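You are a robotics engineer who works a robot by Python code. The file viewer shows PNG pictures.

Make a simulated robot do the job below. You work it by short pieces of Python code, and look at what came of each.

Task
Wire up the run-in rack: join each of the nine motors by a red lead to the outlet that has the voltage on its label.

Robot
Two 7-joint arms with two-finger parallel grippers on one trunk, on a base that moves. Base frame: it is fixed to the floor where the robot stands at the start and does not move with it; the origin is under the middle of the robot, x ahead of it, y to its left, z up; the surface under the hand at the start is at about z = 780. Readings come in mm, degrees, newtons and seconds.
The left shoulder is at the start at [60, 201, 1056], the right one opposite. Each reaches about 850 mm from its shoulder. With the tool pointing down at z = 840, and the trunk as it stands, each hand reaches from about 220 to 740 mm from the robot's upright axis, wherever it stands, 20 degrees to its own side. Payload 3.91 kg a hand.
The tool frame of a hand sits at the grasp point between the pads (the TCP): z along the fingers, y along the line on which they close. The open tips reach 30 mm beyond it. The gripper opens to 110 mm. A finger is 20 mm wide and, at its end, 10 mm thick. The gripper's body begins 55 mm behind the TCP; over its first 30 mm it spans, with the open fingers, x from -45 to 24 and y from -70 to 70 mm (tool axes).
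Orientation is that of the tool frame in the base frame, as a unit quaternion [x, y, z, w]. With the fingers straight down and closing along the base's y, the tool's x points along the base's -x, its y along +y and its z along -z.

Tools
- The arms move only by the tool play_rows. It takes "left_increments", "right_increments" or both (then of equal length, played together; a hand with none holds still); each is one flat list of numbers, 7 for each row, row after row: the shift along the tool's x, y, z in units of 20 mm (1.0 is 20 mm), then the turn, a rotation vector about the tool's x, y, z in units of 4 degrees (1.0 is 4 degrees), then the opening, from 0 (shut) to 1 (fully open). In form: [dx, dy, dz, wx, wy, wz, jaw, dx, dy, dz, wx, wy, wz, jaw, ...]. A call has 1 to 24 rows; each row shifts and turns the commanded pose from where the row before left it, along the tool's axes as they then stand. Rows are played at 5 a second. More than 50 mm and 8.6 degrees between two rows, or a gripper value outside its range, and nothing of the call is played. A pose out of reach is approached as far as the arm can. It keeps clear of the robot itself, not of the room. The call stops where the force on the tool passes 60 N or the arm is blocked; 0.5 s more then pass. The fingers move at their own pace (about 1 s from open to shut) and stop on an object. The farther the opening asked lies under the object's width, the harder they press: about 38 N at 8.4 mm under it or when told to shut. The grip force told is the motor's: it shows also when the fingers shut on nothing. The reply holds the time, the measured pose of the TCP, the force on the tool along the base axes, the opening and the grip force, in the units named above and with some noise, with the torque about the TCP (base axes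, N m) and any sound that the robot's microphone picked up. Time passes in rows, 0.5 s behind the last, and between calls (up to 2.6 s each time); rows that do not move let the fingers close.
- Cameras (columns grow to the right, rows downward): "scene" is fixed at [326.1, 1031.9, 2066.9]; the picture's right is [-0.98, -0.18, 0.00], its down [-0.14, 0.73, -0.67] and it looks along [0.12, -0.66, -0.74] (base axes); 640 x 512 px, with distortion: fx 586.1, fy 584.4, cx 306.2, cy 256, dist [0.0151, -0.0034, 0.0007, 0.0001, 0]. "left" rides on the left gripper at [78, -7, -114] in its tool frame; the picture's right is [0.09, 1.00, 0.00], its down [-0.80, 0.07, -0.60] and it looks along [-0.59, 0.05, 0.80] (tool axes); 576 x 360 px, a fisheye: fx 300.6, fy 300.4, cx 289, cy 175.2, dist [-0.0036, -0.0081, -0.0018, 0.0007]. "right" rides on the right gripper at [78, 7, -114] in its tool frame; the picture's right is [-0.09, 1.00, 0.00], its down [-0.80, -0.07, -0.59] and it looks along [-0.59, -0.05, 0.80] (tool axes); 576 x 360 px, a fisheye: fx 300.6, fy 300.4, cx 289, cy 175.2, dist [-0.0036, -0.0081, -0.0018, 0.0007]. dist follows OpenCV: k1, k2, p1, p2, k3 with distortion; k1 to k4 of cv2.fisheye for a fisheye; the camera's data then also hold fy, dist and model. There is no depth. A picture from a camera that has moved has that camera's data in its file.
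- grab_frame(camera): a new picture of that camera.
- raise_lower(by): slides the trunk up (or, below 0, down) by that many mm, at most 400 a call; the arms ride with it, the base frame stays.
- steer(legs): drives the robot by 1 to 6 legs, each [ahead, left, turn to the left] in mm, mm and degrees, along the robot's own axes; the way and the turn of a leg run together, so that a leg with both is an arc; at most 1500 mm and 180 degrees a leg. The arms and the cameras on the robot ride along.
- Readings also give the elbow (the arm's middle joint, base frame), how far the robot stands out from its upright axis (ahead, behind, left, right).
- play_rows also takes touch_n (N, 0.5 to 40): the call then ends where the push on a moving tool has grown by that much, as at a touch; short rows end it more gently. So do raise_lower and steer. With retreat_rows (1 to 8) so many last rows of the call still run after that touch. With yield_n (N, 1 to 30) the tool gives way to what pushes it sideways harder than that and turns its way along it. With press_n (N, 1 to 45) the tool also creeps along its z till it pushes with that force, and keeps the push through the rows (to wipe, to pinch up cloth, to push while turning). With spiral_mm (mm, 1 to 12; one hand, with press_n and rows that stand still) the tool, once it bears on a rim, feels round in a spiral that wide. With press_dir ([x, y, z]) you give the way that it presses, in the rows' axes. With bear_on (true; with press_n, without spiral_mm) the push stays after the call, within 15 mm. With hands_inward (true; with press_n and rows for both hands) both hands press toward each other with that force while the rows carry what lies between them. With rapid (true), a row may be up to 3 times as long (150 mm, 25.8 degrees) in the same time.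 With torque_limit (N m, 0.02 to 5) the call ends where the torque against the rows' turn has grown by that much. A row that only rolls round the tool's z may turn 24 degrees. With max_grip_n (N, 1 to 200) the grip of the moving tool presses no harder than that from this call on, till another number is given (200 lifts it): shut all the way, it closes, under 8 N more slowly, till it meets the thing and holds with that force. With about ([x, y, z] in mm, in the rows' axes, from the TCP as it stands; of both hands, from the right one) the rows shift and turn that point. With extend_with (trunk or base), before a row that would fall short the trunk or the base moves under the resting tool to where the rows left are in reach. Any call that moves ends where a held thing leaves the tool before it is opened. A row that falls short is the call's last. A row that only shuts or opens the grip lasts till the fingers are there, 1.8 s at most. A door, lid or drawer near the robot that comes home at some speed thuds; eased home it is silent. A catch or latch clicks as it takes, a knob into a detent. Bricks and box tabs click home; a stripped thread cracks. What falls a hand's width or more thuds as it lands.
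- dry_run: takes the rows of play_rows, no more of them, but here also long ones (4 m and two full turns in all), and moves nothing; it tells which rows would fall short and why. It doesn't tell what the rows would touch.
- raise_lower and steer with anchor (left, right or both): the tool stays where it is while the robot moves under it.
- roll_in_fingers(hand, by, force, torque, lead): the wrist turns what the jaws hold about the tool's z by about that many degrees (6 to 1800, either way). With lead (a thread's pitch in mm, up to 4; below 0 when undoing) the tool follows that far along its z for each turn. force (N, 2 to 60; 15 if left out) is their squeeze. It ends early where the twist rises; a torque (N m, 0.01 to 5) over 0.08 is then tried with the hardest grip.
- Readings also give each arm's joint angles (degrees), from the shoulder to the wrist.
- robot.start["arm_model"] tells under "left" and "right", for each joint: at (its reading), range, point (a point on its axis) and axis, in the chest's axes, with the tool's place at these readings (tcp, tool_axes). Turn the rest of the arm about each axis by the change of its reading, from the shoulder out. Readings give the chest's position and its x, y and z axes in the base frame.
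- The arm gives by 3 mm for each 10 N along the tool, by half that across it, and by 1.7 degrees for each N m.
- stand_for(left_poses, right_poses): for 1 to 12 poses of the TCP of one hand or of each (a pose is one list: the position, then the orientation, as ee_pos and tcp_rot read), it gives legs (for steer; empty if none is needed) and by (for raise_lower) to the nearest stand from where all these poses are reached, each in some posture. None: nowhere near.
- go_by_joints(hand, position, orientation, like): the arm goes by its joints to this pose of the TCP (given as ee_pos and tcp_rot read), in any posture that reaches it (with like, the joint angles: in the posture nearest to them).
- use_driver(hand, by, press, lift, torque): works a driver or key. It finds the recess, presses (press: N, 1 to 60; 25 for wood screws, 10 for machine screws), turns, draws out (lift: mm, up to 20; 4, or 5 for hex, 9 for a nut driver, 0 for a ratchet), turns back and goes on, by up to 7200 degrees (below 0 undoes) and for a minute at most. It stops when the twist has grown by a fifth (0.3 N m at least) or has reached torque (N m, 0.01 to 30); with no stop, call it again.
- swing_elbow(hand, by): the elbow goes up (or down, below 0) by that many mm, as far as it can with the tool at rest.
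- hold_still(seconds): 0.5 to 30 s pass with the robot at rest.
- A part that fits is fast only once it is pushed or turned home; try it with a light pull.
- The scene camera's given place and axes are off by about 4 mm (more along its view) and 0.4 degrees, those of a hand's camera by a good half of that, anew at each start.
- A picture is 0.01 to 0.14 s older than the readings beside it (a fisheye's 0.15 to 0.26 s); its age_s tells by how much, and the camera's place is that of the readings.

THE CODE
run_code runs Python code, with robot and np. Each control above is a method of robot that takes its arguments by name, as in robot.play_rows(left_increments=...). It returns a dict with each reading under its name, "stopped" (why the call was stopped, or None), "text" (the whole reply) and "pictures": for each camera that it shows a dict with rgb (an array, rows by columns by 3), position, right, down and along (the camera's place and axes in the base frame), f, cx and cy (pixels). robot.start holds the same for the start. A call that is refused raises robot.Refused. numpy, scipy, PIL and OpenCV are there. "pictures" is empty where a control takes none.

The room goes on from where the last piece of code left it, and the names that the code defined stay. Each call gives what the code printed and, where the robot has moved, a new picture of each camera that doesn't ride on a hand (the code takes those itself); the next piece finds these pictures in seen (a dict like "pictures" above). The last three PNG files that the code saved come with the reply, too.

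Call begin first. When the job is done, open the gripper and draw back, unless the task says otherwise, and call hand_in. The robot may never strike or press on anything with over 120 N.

Request:
begin()

```text
The code runs in /workdir/runs/start0.
time: 0.0
left_ee_pos: [462.4, 186.9, 1122.1]
left_tcp_rot: [0.0, 1.0, 0.0, -0.001]
left_ft_force: [0.3, -0.2, 0.4]
left_moment: [0.03, 0.02, 0.0]
left_opening: 110.0
left_grasp_force: 0.1
left_joint angles: [-14.7, 19.0, 0.2, 83.7, -19.6, 83.0, 18.3]
left_elbow: [165.1, 284.3, 1368.7]
right_ee_pos: [406.2, -184.2, 1134.7]
right_tcp_rot: [0.0, 1.0, 0.0, 0.0]
right_ft_force: [-0.2, 0.2, 0.1]
right_moment: [0.01, -0.04, -0.02]
right_opening: 110.2
right_grasp_force: 0.0
right_joint angles: [12.4, 12.0, 36.5, 93.2, -25.4, 86.1, 27.8]
right_elbow: [130.1, -328.5, 1360.3]
trunk travel left (down, up): [-500.0, 90.0]
robot x, y, heading: [2.0, 2.1, -0.0]
stands out: [510.0, 287.0, 354.0, 405.0]
chest position: [0.9, 0.1, 1056.2]
chest axes: [[1.0, 0.0, -0.0016], [0.0, 1.0, 0.0001], [0.0016, -0.0001, 1.0]]
at 0 s; pictures: scene
```

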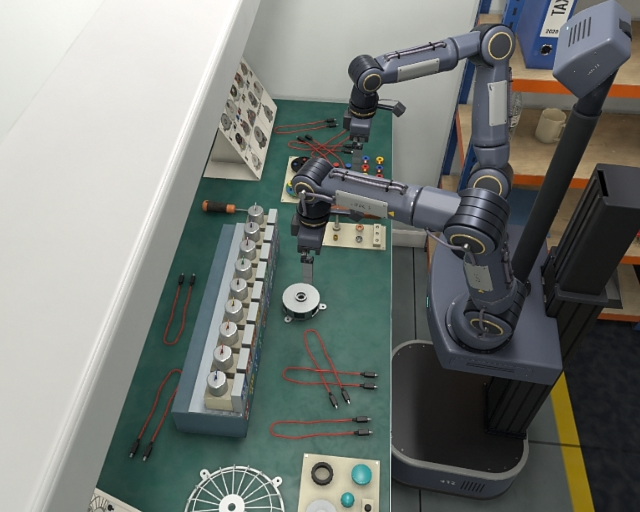

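```python
from PIL import Image
import cv2, json
print(robot.start.keys())
print(robot.start['arm_model'])
def save(p,name,s=2):
    im=Image.fromarray(p['rgb']); im=im.resize((im.width*s,im.height*s),Image.LANCZOS); im.save(name)
for c in ['left','right','scene']:
    r=robot.grab_frame(camera=c)
    p=r['pictures'][c]
    print({k:v for k,v in p.items() if k!='rgb'})
    save(p,c+'.png')
print(r.keys()); print(r['text'])
```

```text
dict_keys(['stopped', 'text', 'time', 'left_ee_pos', 'left_tcp_rot', 'left_ft_force', 'left_moment', 'left_opening', 'left_grasp_force', 'left_joint angles', 'left_elbow', 'right_ee_pos', 'right_tcp_rot', 'right_ft_force', 'right_moment', 'right_opening', 'right_grasp_force', 'right_joint angles', 'right_elbow', 'trunk travel left (down, up)', 'robot x, y, heading', 'stands out', 'chest position', 'chest axes', 'pictures', 'arm_model'])
{'left': {'at': [-14.73, 19.01, 0.18, 83.75, -19.58, 82.99, 18.29], 'range': [[-129.0, 129.0], [-84.0, 118.0], [-147.0, 147.0], [2.0, 152.0], [-164.0, 164.0], [-115.0, 115.0], [-172.0, 172.0]], 'point': [[58.5, 146.3, -150.9], [58.3, 201.5, 0.3], [90.1, 226.5, 93.3], [164.3, 284.8, 310.3], [258.4, 253.7, 298.3], [458.4, 187.6, 272.9], [458.5, 187.6, 202.9]], 'axis': [[-0.0015, 0.343, 0.9394], [0.2548, 0.9085, -0.3313], [-0.3135, -0.2465, -0.917], [0.2577, 0.9074, -0.332], [-0.9427, 0.3115, 0.1198], [0.3139, 0.9495, 0.0007], [-0.0024, 0.0001, 1.0]], 'slides': [False, False, False, False, False, False, False], 'tcp': [458.9, 187.6, 67.9], 'tool_axes': [[-1.0, 0.0, -0.0024], [0.0, 1.0, -0.0001], [0.0024, -0.0001, -1.0]]}, 'right': {'at': [12.36, 11.98, 36.48, 93.21, -25.41, 86.12, 27.82], 'range': [[-129.0, 129.0], [-84.0, 118.0], [-147.0, 147.0], [2.0, 152.0], [-164.0, 164.0], [-115.0, 115.0], [-172.0, 172.0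]], 'point': [[58.5, -146.1, -150.9], [58.3, -201.3, 0.3], [78.7, -239.6, 92.0], [126.3, -328.8, 305.9], [214.5, -282.4, 299.5], [401.8, -183.7, 285.8], [402.0, -183.7, 215.7]], 'axis': [[0.0015, 0.3428, -0.9394], [0.2136, 0.9176, 0.3352], [0.2013, -0.3771, 0.9041], [-0.3966, 0.8125, 0.4272], [0.883, 0.465, -0.0646], [-0.466, 0.8848, -0.0011], [0.0032, 0.0005, -1.0]], 'slides': [False, False, False, False, False, False, False], 'tcp': [402.5, -183.6, 80.7], 'tool_axes': [[-1.0, 0.0007, -0.0032], [0.0007, 1.0, 0.0005], [0.0032, 0.0005, -1.0]]}}
{'position': array([ 384.9,  182.1, 1236. ]), 'right': array([-8.850e-02,  9.961e-01,  1.000e-04]), 'down': array([0.801 , 0.0711, 0.5945]), 'along': array([ 0.5921,  0.0527, -0.8041]), 'f': 300.6, 'cx': 289.0, 'cy': 175.2, 'fy': 300.4, 'dist': array([-0.0036, -0.0081, -0.0018,  0.0007]), 'model': 'fisheye', 'age_s': 0.165}
{'position': array([ 328.9, -177.4, 1249.1]), 'right': array([0.0891, 0.9961, 0.0013]), 'down': array([ 0.8014, -0.0725,  0.5936]), 'along': array([ 0.5913, -0.0518, -0.8047]), 'f': 300.6, 'cx': 289.0, 'cy': 175.2, 'fy': 300.4, 'dist': array([-0.0036, -0.0081, -0.0018,  0.0007]), 'model': 'fisheye', 'age_s': 0.181}
{'position': array([ 326.1, 1031.9, 2066.9]), 'right': array([-0.9833, -0.1818,  0.    ]), 'down': array([-0.1352,  0.7316, -0.6682]), 'along': array([ 0.1215, -0.6571, -0.744 ]), 'f': 586.1, 'cx': 306.2, 'cy': 256.0, 'fy': 584.4, 'dist': array([ 0.0151, -0.0034,  0.0007,  0.0001,  0.    ]), 'model': 'radial', 'age_s': 0.108}
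dict_keys(['stopped', 'text', 'taken', 'pictures'])
taken
at 0 s; pictures: left.png, right.png, scene.png
```

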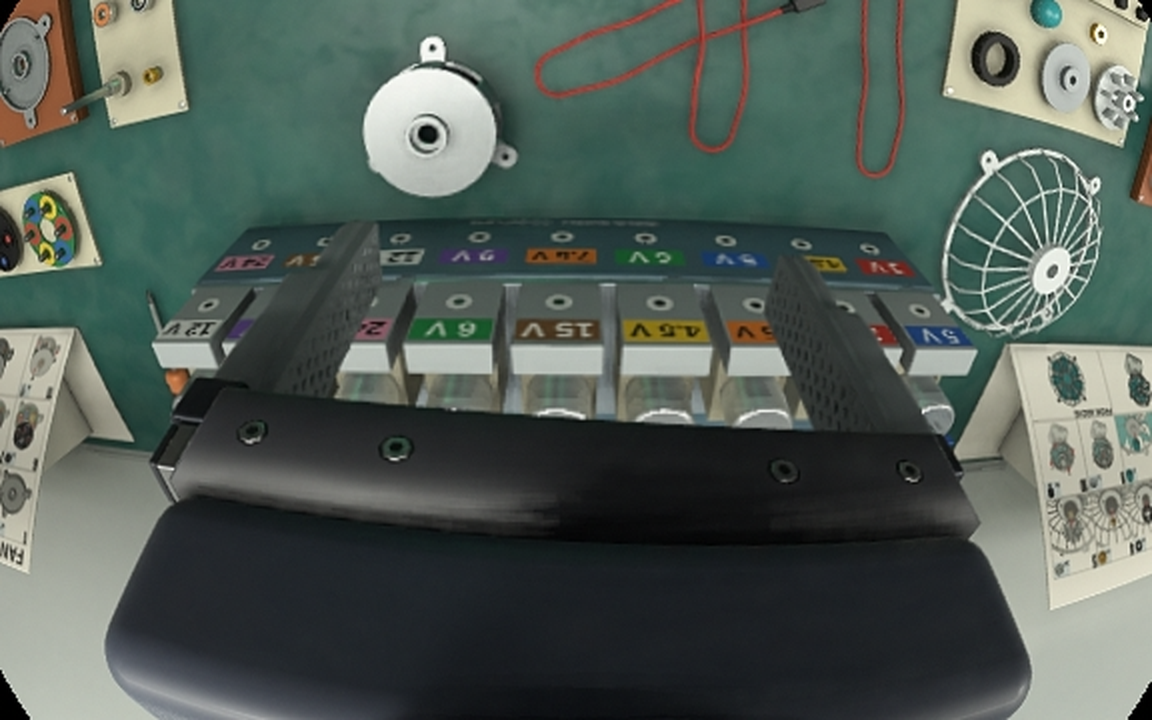

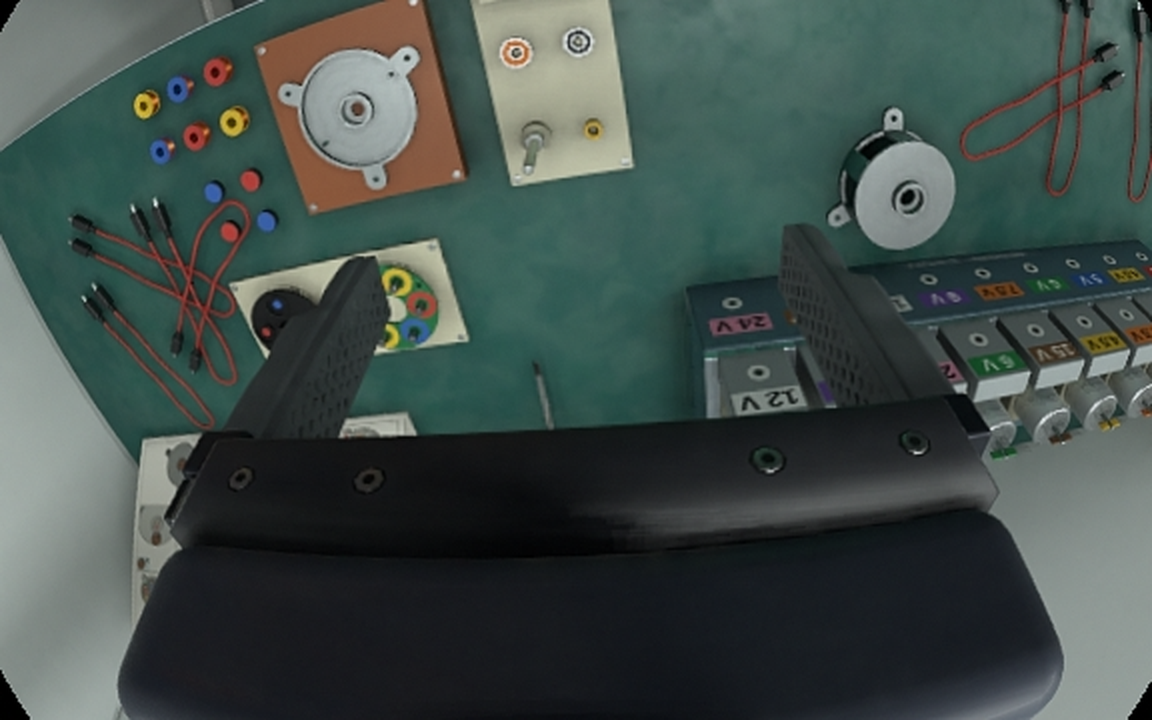

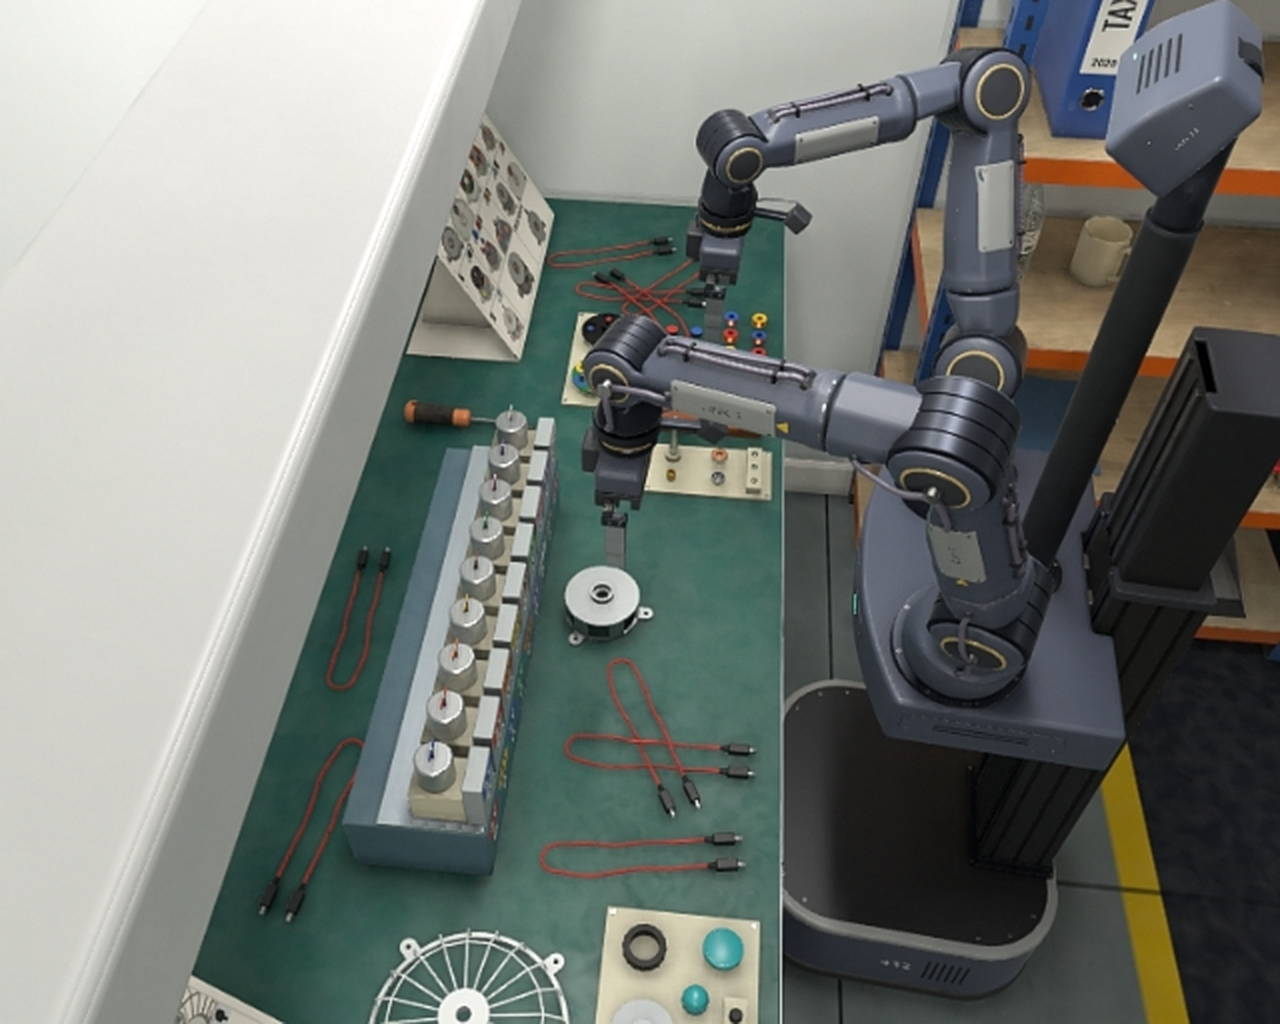

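```python
from scipy.spatial.transform import Rotation as Rot
np.set_printoptions(precision=2,suppress=True,linewidth=150)
def ray(p,u,v):
    K=np.array([[p['f'],0,p['cx']],[0,p['fy'],p['cy']],[0,0,1.]])
    pt=np.array([[[u,v]]],float)
    if p['model']=='fisheye':
        x=(u-p['cx'])/p['f']; y=(v-p['cy'])/p['fy']; td=np.hypot(x,y); k=p['dist']; t=td
        for i in range(10): t=td/(1+k[0]*t**2+k[1]*t**4+k[2]*t**6+k[3]*t**8)
        s=np.sin(t)/max(td,1e-9); d=np.array([x*s,y*s,np.cos(t)])
    else:
        n=cv2.undistortPoints(pt,K,np.array(p['dist']))[0,0]; d=np.array([n[0],n[1],1.]); d/=np.linalg.norm(d)
    return np.array(p['position'],float), d[0]*p['right']+d[1]*p['down']+d[2]*p['along']
def proj(p,X):
    X=np.asarray(X,float); D=X-p['position']
    x=D@p['right']; y=D@p['down']; z=D@p['along']; k=p['dist']
    if p['model']=='fisheye':
        r=np.hypot(x,y); t=np.arctan2(r,z); td=t*(1+k[0]*t**2+k[1]*t**4+k[2]*t**6+k[3]*t**8)
        s=td/np.maximum(r,1e-9); a=x*s; b=y*s
    else:
        a=x/z; b=y/z; r2=a*a+b*b; f=1+k[0]*r2+k[1]*r2*r2
        a,b=a*f+2*k[2]*a*b+k[3]*(r2+2*a*a), b*f+k[2]*(r2+2*b*b)+2*k[3]*a*b
    return np.stack([a*p['f']+p['cx'],b*p['fy']+p['cy']],-1)
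def hit(p,u,v,val,ax=2):
    o,d=ray(p,u,v); return o+d*(val-o[ax])/d[ax]
def tri(obs):
    A=np.zeros((3,3));b=np.zeros(3);R=[]
    for p,u,v in obs:
        o,d=ray(p,u,v); M=np.eye(3)-np.outer(d,d); A+=M; b+=M@o; R.append((o,M))
    X=np.linalg.solve(A,b); return X,[round(float(np.linalg.norm(M@(X-o))),2) for o,M in R]
def grab(c): return robot.grab_frame(camera=c)['pictures'][c]
L0=grab('left');R0=grab('right');S0=grab('scene')
def h2(u): return (u-0.5)/2
print('socket 24V',tri([(L0,h2(261),h2(245)),(R0,h2(732),h2(303))]))
print('socket m12V',tri([(L0,h2(210),h2(304)),(R0,h2(758),h2(372))]))
print('socket m6V',tri([(L0,h2(458),h2(301)),(R0,h2(978),h2(340))]))
print('socket 9V',tri([(L0,h2(479),h2(237)),(R0,h2(929),h2(280))]))
print('motor hub',tri([(L0,h2(428),h2(134)),(R0,h2(908),h2(198)),(S0,h2(601),h2(592))]))
for n,(u,v) in dict(a1=(738,749),a2=(738,772),b1=(692,792),b2=(667,800),c1=(725,838),c2=(727,864),d1=(362,560),d2=(385,560),e1=(268,898),e2=(295,903),f1=(660,241),f2=(663,250),rack_fl=(490,875),rack_bl=(355,862),edge=(783,600)).items():
    print(n,hit(S0,h2(u),h2(v),785))
```

```text
socket 24V (array([606.41, -68.55, 817.21]), [0.51, 0.51])
socket m12V (array([607.26, -68.36, 910.78]), [1.25, 1.25])
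socket m6V (array([591.07, 122.93, 914.3 ]), [1.59, 1.59])
socket 9V (array([590.53, 123.28, 820.58]), [1.3, 1.3])
motor hub (array([511.85,  82.61, 823.19]), [5.21, 2.48, 7.48])
a1 [310.58 260.99 785.  ]
a2 [307.02 292.95 785.  ]
b1 [358.66 330.12 785.  ]
b2 [386.76 346.17 785.  ]
c1 [312.38 382.36 785.  ]
c2 [306.29 414.09 785.  ]
d1 [868.6   53.53 785.  ]
d2 [836.58  47.63 785.  ]
e1 [812.31 548.53 785.  ]
e2 [780.19 548.63 785.  ]
f1 [ 572.99 -784.34  785.  ]
f2 [ 563.18 -757.49  785.  ]
rack_fl [572.24 476.85 785.  ]
rack_bl [729.75 489.64 785.  ]
edge [275.69  16.79 785.  ]
at 0 s; pictures: none, as the robot has not moved
```

```python
st=dict(robot.start)
JAW={'left':1.0,'right':1.0}
def upd(r):
    global st
    if 'left_ee_pos' in r or 'right_ee_pos' in r:
        st.update(r)
    if r.get('stopped'): print('STOPPED:',r['stopped'])
    return r
def pose(h): return np.array(st[h+'_ee_pos'],float), Rot.from_quat(st[h+'_tcp_rot']).as_matrix()
RD=np.array([[-1,0,0],[0,1,0],[0,0,-1.]])
def Rz(a): return Rot.from_euler('z',a,degrees=True).as_matrix()
def Ry(a): return Rot.from_euler('y',a,degrees=True).as_matrix()
def Rx(a): return Rot.from_euler('x',a,degrees=True).as_matrix()
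def ori(yaw=0,tilt=0,roll=0,flip=False):
    # fingers down, leaning 'tilt' deg toward heading 'yaw'
    R=Rz(yaw)@Rx(roll)@Ry(-tilt)@RD
    return R@Rz(180) if flip else R
def quat(R): return Rot.from_matrix(R).as_quat().tolist()
def mkrows(p0,R0,p1,R1,jaw,step=30,astep=6,n=None,ease=True):
    p1=np.asarray(p1,float); rv=Rot.from_matrix(R0.T@R1).as_rotvec()
    if n is None: n=max(1,int(np.ceil(max(np.linalg.norm(p1-p0)/step,np.degrees(np.linalg.norm(rv))/astep))))
    rows=[];p=p0;R=R0
    for i in range(1,n+1):
        s=i/n
        pn=p0+(p1-p0)*s; Rn=R0@Rot.from_rotvec(rv*s).as_matrix()
        rows.append(list(R.T@(pn-p)/20)+list(np.degrees(Rot.from_matrix(R.T@Rn).as_rotvec())/4)+[jaw])
        p,R=pn,Rn
    return rows
def flat(rows): return [float(x) for r in rows for x in r]
def play(h,rows,**kw):
    r=None
    for i in range(0,len(rows),24):
        r=upd(robot.play_rows(**{h+'_increments':flat(rows[i:i+24])},**kw))
        if r.get('stopped'): break
    return r
def show(h):
    p,R=pose(h); print(h,'p',p,'z',R[:,2],'x',R[:,0],'F',st[h+'_ft_force'],'open',st[h+'_opening'],'gf',st[h+'_grasp_force'],'q',st[h+'_joint angles'],'elb',st[h+'_elbow'])
def goto(h,p1,R1=None,jaw=None,step=30,astep=6,quiet=False,**kw):
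    p0,R0=pose(h)
    if R1 is None: R1=R0
    if jaw is not None: JAW[h]=jaw
    r=play(h,mkrows(p0,R0,p1,R1,JAW[h],step,astep),**kw)
    p,R=pose(h); e=np.linalg.norm(p-p1); ea=np.degrees(Rot.from_matrix(R.T@R1).magnitude())
    if (e>3 or ea>1.5) and not kw.get('touch_n'): print('!! off by',round(e,1),round(ea,1), r['text'][:300] if e>8 else '')
    if not quiet: show(h)
    return r
def dry(h,p1,R1,p0=None,R0=None):
    if p0 is None: p0,R0=pose(h)
    d=np.linalg.norm(np.asarray(p1)-p0); a=np.degrees(Rot.from_matrix(R0.T@R1).magnitude())
    n=min(24,max(1,int(np.ceil(max(d/30,a/6)))))
    r=robot.dry_run(**{h+'_increments':flat(mkrows(p0,R0,p1,R1,JAW[h],n=n))}); print(r['text']); return r
def view(p,name,s=2,rot=True,box=None):
    a=p['rgb']
    if box is not None: a=a[box[1]:box[3],box[0]:box[2]]
    im=Image.fromarray(np.ascontiguousarray(a)); im=im.resize((im.width*s,im.height*s),Image.BICUBIC)
    if rot: im=im.rotate(180)
    im.save(name)
dry('left',[480,190,950],ori(0,35))
dry('right',[420,-184,1134],ori(0,60))
```

```text
every row is in reach
every row is in reach
at 0 s; pictures: scene
```

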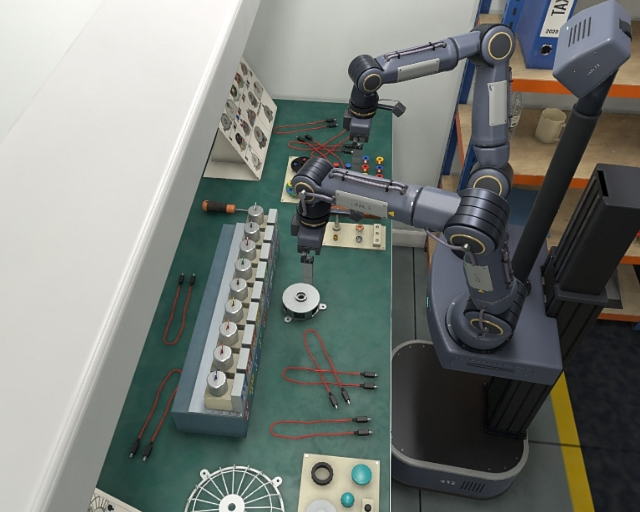

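```python
r=goto('left',[490,190,980],ori(0,25))
print(r['text']); print(r['pictures'].keys())
L1=grab('left'); view(L1,'l.png')
r=goto('right',[520,-184,1200],ori(0,80))
R1=grab('right'); view(R1,'r.png')
```

```text
left p [490.9 191.4 980.6] z [ 0.42 -0.   -0.91] x [-0.91 -0.   -0.42] F [0.4, 0.1, -0.2] open 110.0 gf 0.0 q [-14.9, 20.9, -8.3, 112.9, -40.7, 28.9, 36.4] elb [178.6, 280.8, 1364.7]
time: 2.0
left_ee_pos: [490.9, 191.4, 980.6]
left_tcp_rot: [-0.001, 0.976, -0.001, 0.216]
left_ft_force: [0.4, 0.1, -0.2]
left_moment: [0.0, -0.01, -0.01]
left_opening: 110.0
left_grasp_force: 0.0
left_joint angles: [-14.9, 20.9, -8.3, 112.9, -40.7, 28.9, 36.4]
left_elbow: [178.6, 280.8, 1364.7]
right_ee_pos: [406.4, -184.5, 1135.0]
right_tcp_rot: [0.0, 1.0, 0.0, -0.001]
right_ft_force: [0.3, -0.2, -0.6]
right_moment: [0.02, 0.04, -0.02]
right_opening: 110.2
right_grasp_force: 0.0
right_joint angles: [12.4, 12.0, 36.5, 93.1, -25.4, 86.2, 27.8]
right_elbow: [130.1, -328.5, 1360.3]
left joints allow a turn about the tool's z of: [220.0, -230.0]
trunk travel left (down, up): [-500.0, 90.0]
robot x, y, heading: [2.0, 2.1, -0.0]
stands out: [512.0, 287.0, 344.0, 405.0]
chest position: [0.9, 0.1, 1056.2]
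chest axes: [[1.0, 0.0, -0.0016], [0.0, 1.0, 0.0001], [0.0016, -0.0001, 1.0]]
dict_keys([])
right p [ 519.  -184.4 1202. ] z [ 0.98 -0.   -0.17] x [-0.17  0.   -0.98] F [-0.2, -0.8, -0.2] open 110.2 gf 0.0 q [17.5, 1.4, 35.2, 122.5, -136.7, 31.4, 123.8] elb [65.3, -318.7, 1376.0]
at 6 s; pictures: scene, l.png, r.png
```

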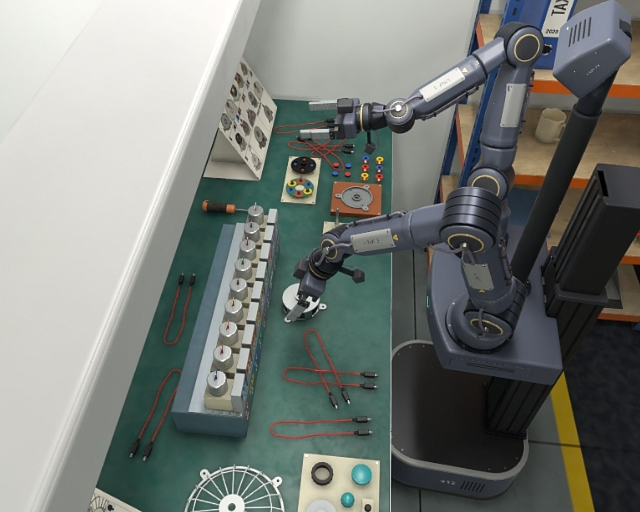

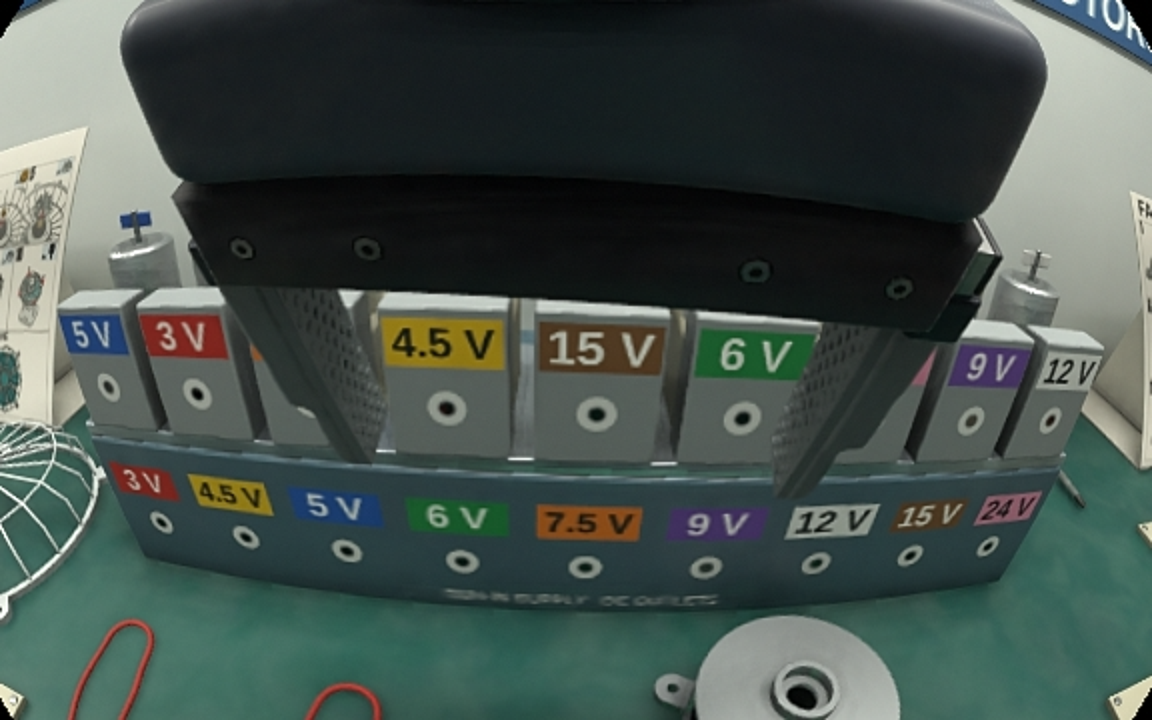

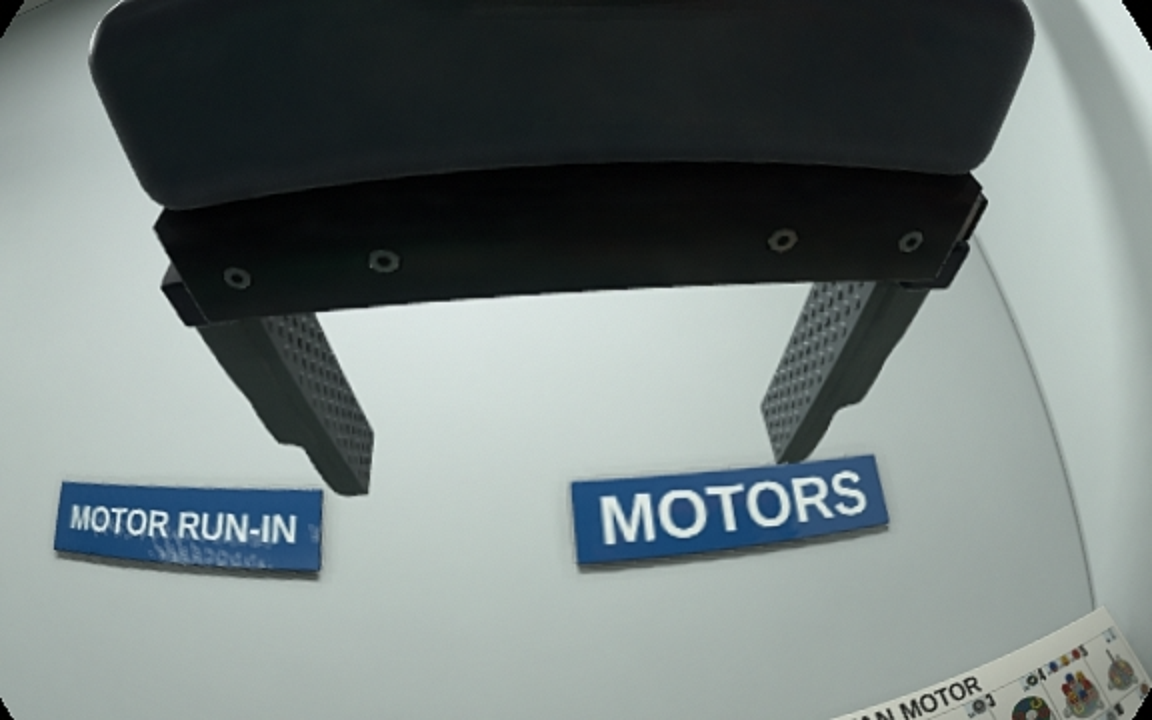

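```python
for z in [1300,1400,1500,1600,1700,1800]:
    print(z,hit(S0,259,2,z),hit(S0,150,270,z),hit(S0,46,510,z))
dry('right',[520,-184,1260],ori(0,110))
r=goto('right',[520,-184,1260],ori(0,110))
R2=grab('right'); view(R2,'r.png')
```

```text
1300 [ 763.8  -589.09 1300.  ] [ 709.63  435.27 1300.  ] [ 695.36  838.14 1300.  ]
1400 [ 706.73 -377.72 1400.  ] [ 659.62  513.07 1400.  ] [ 647.21  863.4  1400.  ]
1500 [ 649.65 -166.35 1500.  ] [ 609.61  590.87 1500.  ] [ 599.06  888.67 1500.  ]
1600 [ 592.58   45.02 1600.  ] [ 559.6   668.66 1600.  ] [ 550.91  913.93 1600.  ]
1700 [ 535.51  256.39 1700.  ] [ 509.59  746.46 1700.  ] [ 502.76  939.2  1700.  ]
1800 [ 478.43  467.76 1800.  ] [ 459.58  824.26 1800.  ] [ 454.61  964.47 1800.  ]
right hand would fall short: row 6 (row 6: joint 5 at its end (1 is at the shoulder); short by 9.0 mm and 5.0 degrees; another posture of the arm reaches the last pose; with extend_with the robot looks for a place from which the rows are in reach)
!! off by 11.8 5.7 time: 8.1
left_ee_pos: [489.6, 189.9, 982.2]
left_tcp_rot: [-0.001, 0.976, -0.001, 0.216]
left_ft_force: [0.1, -0.5, 0.4]
left_moment: [-0.01, -0.02, -0.01]
left_opening: 110.0
left_grasp_force: 0.1
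left_joint angles: [-15.0, 20.7, -8.3, 113.0, -40.7, 29.0, 36.5]
left_elbow: [175.3, 282.6, 1362.8]
r
right p [ 518.6 -184.8 1248.3] z [ 0.97 -0.01  0.25] x [ 0.25 -0.   -0.97] F [0.0, 1.6, 0.2] open 110.2 gf 0.0 q [56.1, 43.3, 95.2, 126.2, -163.7, 67.9, 100.5] elb [188.4, -467.6, 1220.3]
at 8 s; pictures: scene, r.png
```

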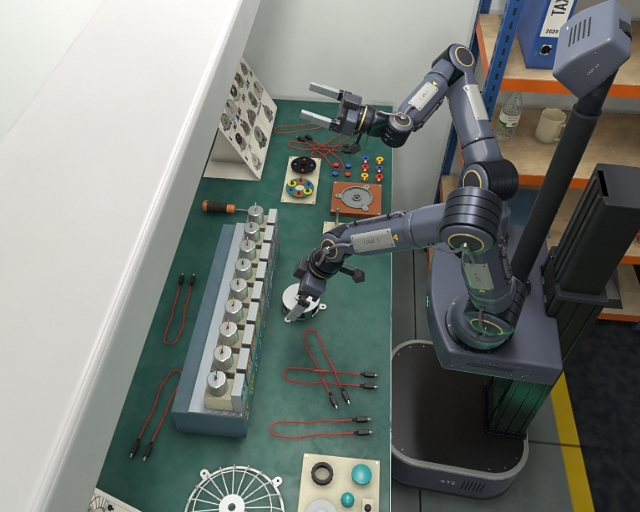

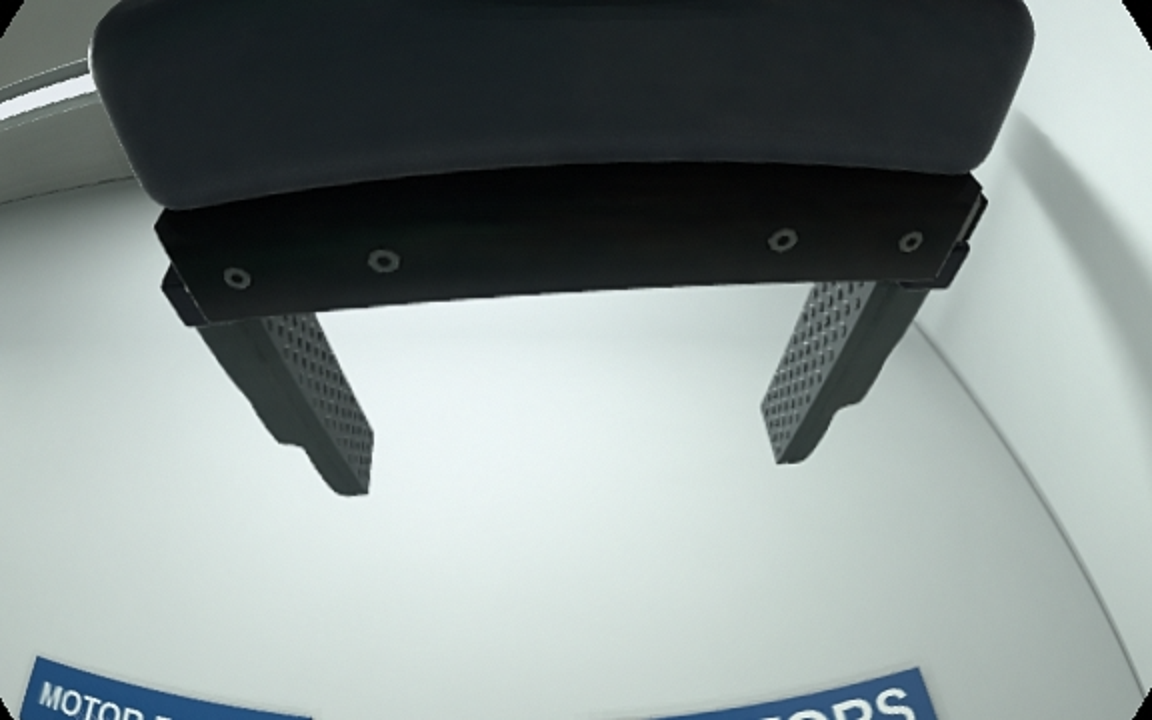

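```python
def un(u,v,s=2): return (575-(u+0.5)/s+0.5, 359-(v+0.5)/s+0.5)
X,e=tri([(R1,*un(575,483)),(R1,*un(575,483))]) if False else (None,None)
print('sign corner',tri([(R1,*un(874,457)),(R2,*un(918,668))]), tri([(R1,*un(63,482)),(R2,*un(38,657))]))
for x in [900,950,1000]: print(hit(R2,*un(60,192),x,0))
for z in [1600,1700,1800]: print('lamp',hit(R2,*un(40,100),z,2))
goto('right',[520,-184,1200],ori(0,80))
goto('right',[420,-200,1100],ori(0,10))
goto('left',[380,330,950],ori(0,-15))
L2=grab('left'); view(L2,'l.png')
```

```text
sign corner (array([ 943.68, -515.88, 1287.97]), [2.11, 2.11]) (array([ 834.36,  306.12, 1278.82]), [0.86, 0.86])
[ 900.   1669.03 2998.65]
[ 950.   1864.03 3194.43]
[1000.   2059.04 3390.21]
lamp [ 447.81  266.63 1600.  ]
lamp [ 452.49  364.2  1700.  ]
lamp [ 457.17  461.77 1800.  ]
right p [ 521.2 -183.6 1200.3] z [ 0.99  0.01 -0.17] x [-0.17 -0.   -0.99] F [0.0, 0.2, -0.1] open 110.2 gf 0.0 q [59.3, 35.7, 99.3, 122.3, -129.3, 59.2, 88.2] elb [162.6, -455.4, 1256.0]
right p [ 417.5 -200.  1101.5] z [ 0.17  0.01 -0.99] x [-0.99  0.   -0.17] F [-1.0, 0.1, -0.7] open 110.2 gf 0.0 q [51.0, 34.4, 93.6, 102.9, -55.0, 90.1, 49.4] elb [179.1, -435.5, 1267.7]
left p [379.6 331.4 949.3] z [-0.26  0.   -0.97] x [-0.97 -0.    0.26] F [0.3, 0.7, 0.2] open 110.0 gf 0.0 q [7.4, 22.4, -7.6, 103.5, -22.0, 66.0, -1.0] elb [187.0, 321.6, 1346.6]
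at 14 s; pictures: scene, l.png
```

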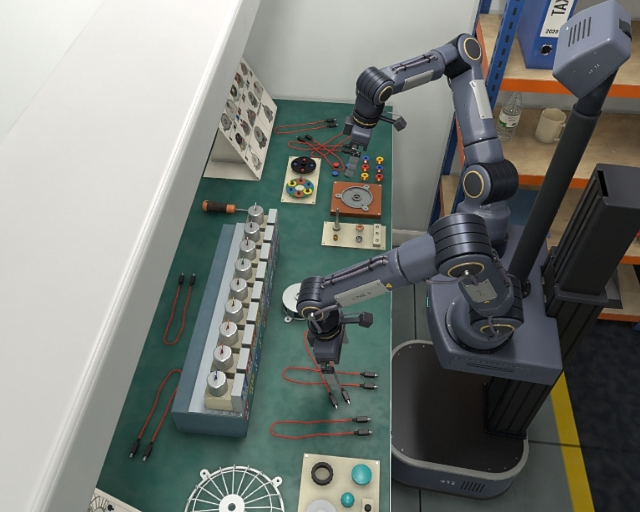

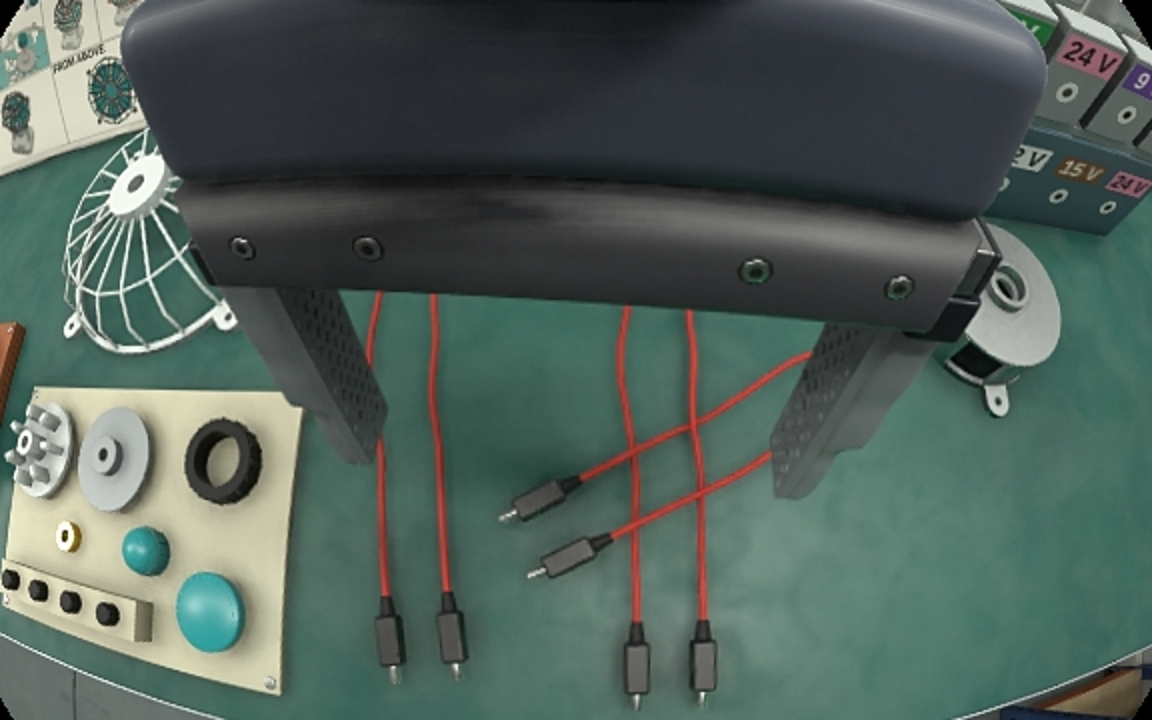

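```python
goto('left',[345,400,860],ori(0,-10))
robot.hold_still(seconds=0.5)
L3=grab('left'); view(L3,'l1.png')
goto('left',[400,340,960],ori(0,10))
goto('left',[525,320,900],ori(0,30))
upd(robot.hold_still(seconds=0.5))
L4=grab('left'); view(L4,'l2.png')
for i in range(4):
    upd(robot.hold_still(seconds=0.5)); print(st['left_ee_pos'],st['left_tcp_rot'],grab('left')['position'])
```

```text
left p [344.1 399.  859.6] z [-0.17 -0.   -0.99] x [-0.99  0.    0.17] F [0.0, 0.8, 0.1] open 110.0 gf 0.1 q [20.6, 27.4, -11.7, 109.8, -24.2, 44.3, -11.7] elb [203.7, 359.3, 1319.6]
left p [400.1 338.7 960.1] z [ 0.17  0.   -0.99] x [-0.99 -0.   -0.17] F [0.8, -0.3, 0.1] open 110.0 gf 0.1 q [10.8, 11.4, -6.8, 115.0, -23.2, 39.9, -2.8] elb [124.1, 329.7, 1363.8]
left p [523.7 321.5 900.2] z [ 0.51  0.   -0.86] x [-0.86 -0.   -0.51] F [-0.8, 0.1, -0.4] open 110.0 gf 0.1 q [8.0, 29.7, -10.5, 108.8, -26.3, 7.8, 4.1] elb [225.9, 325.1, 1325.7]
[524.5, 320.4, 900.6] [0.0, 0.965, 0.0, 0.262] [401.  314.5 959.1]
[524.5, 320.4, 900.6] [0.0, 0.965, 0.0, 0.262] [401.  314.6 959.1]
[524.5, 320.4, 900.6] [0.0, 0.965, 0.0, 0.262] [401.  314.6 959.1]
[524.5, 320.4, 900.6] [0.0, 0.965, 0.0, 0.262] [401.  314.6 959.1]
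at 21 s; pictures: scene, l1.png, l2.png
```

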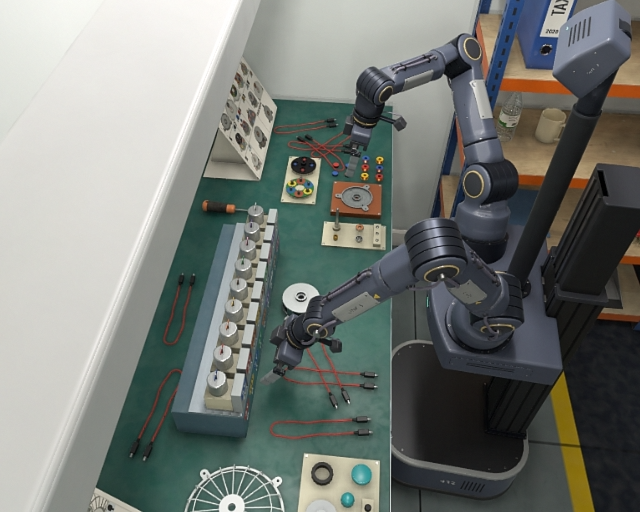

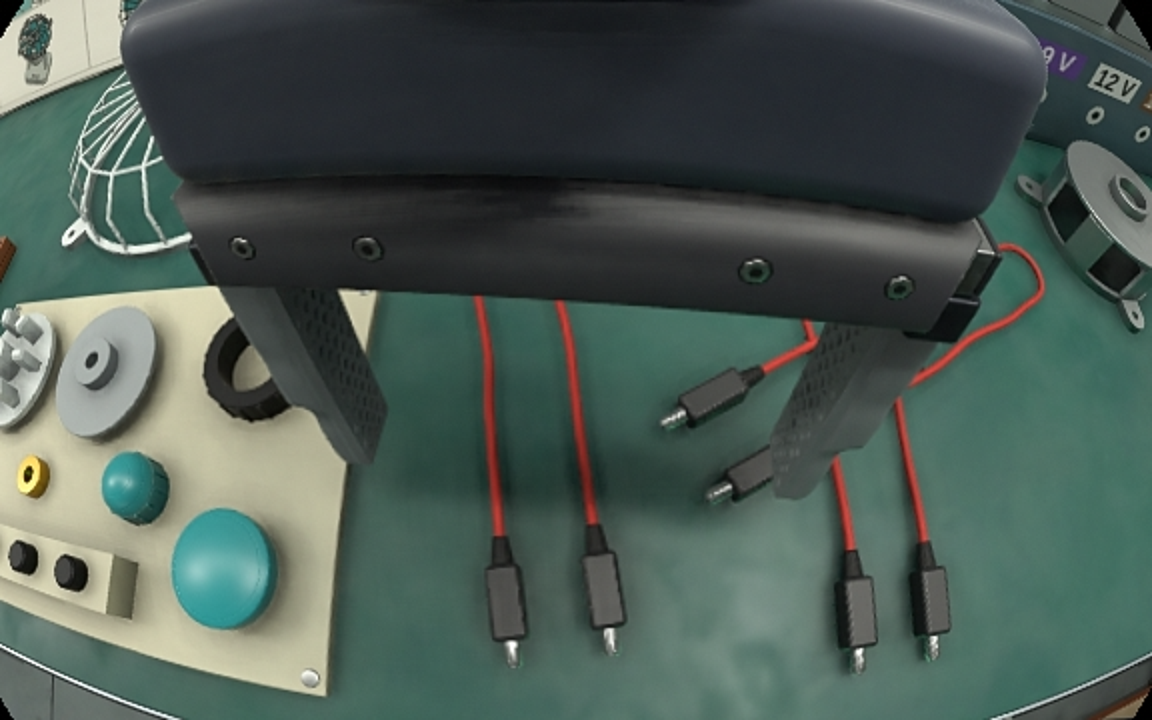

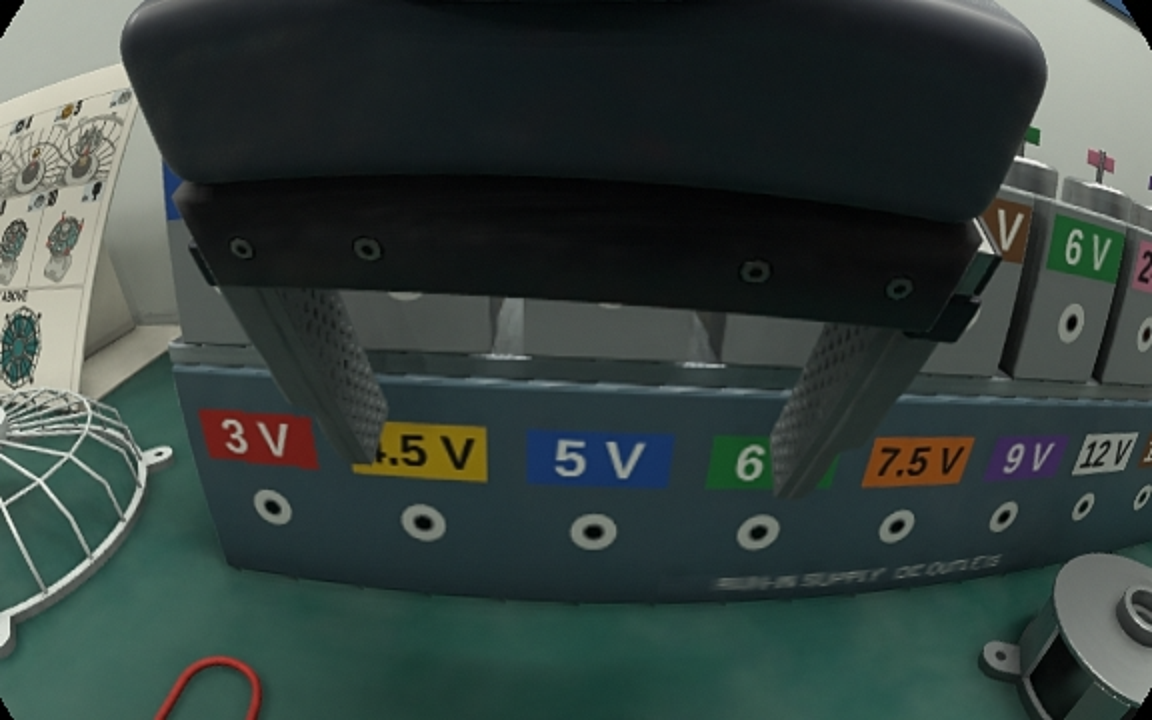

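```python
def snap(h,wait=0.5):
    upd(robot.hold_still(seconds=wait))
    p=grab(h); p['tcp']=pose(h); p['hand']=h; p['base']=list(st['robot x, y, heading']); return p
CAL={'left':[],'right':[]}
CAL['left'].append(snap('left'))
for P,o in [([500,400,950],(0,30,0)),([500,330,990],(-25,20,0)),([510,250,930],(25,35,0)),([500,190,950],(0,45,0)),([480,120,1000],(0,25,20)),([500,60,960],(-15,30,-20)),([520,0,950],(0,30,0)),([460,100,1050],(20,10,0))]:
    goto('left',P,ori(*o)); CAL['left'].append(snap('left'))
ims=[np.rot90(p['rgb'],2) for p in CAL['left']]
Image.fromarray(np.vstack([np.hstack(ims[i*3:i*3+3]) for i in range(3)])).save('m.png')
```

```text
!! off by 4.2 0.2 
left p [502.4 403.  948.3] z [ 0.5  -0.   -0.87] x [-0.87 -0.   -0.5 ] F [-0.1, -0.5, 0.3] open 110.0 gf 0.2 q [33.9, 21.3, 9.8, 104.1, -18.4, 20.4, -16.0] elb [163.2, 375.3, 1326.0]
left p [499.5 329.9 989.4] z [ 0.31 -0.15 -0.94] x [-0.85  0.4  -0.34] F [-0.1, 0.5, -0.6] open 110.0 gf 0.0 q [30.6, 20.2, 19.0, 98.3, -18.1, 43.3, -31.2] elb [161.3, 365.0, 1334.9]
left p [511.7 249.9 931.7] z [ 0.52  0.25 -0.82] x [-0.74 -0.35 -0.57] F [0.4, 0.0, 0.0] open 110.0 gf 0.0 q [-32.4, 34.4, -37.1, 115.8, -76.9, 14.9, 97.7] elb [221.5, 205.5, 1352.1]
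left p [501.5 190.6 949.4] z [ 0.71 -0.01 -0.7 ] x [-0.7  -0.   -0.71] F [-0.3, -0.2, 0.1] open 110.0 gf 0.0 q [-16.5, 25.8, -14.0, 126.1, -142.6, 20.3, 137.1] elb [197.3, 264.3, 1354.5]
left p [481.2 120.8 997.7] z [ 0.42  0.31 -0.85] x [-0.91  0.14 -0.4 ] F [1.5, 0.4, -0.2] open 110.0 gf 0.2 q [-44.9, 31.4, -21.7, 108.2, -50.9, 46.7, 55.3] elb [186.7, 179.2, 1366.9]
left p [497.5  59.9 960.9] z [ 0.41 -0.42 -0.81] x [-0.88  0.07 -0.47] F [0.6, -0.4, 1.1] open 110.0 gf 0.1 q [-1.8, 30.3, 13.3, 111.8, -21.8, 14.5, 17.6] elb [228.2, 295.0, 1329.5]
left p [521.8  -1.1 950.6] z [ 0.5   0.   -0.87] x [-0.87 -0.01 -0.5 ] F [0.3, 0.6, 0.7] open 110.0 gf 0.0 q [-51.3, 46.4, -28.2, 100.1, -30.6, 23.7, 55.7] elb [214.2, 100.9, 1341.2]
left p [ 460.5  100.8 1049.5] z [ 0.17  0.06 -0.98] x [-0.93 -0.33 -0.18] F [0.9, 0.0, 0.2] open 110.0 gf 0.0 q [-43.9, 25.6, -24.6, 97.6, -17.2, 59.2, 48.4] elb [165.3, 210.2, 1377.4]
at 39 s; pictures: scene, m.png
```

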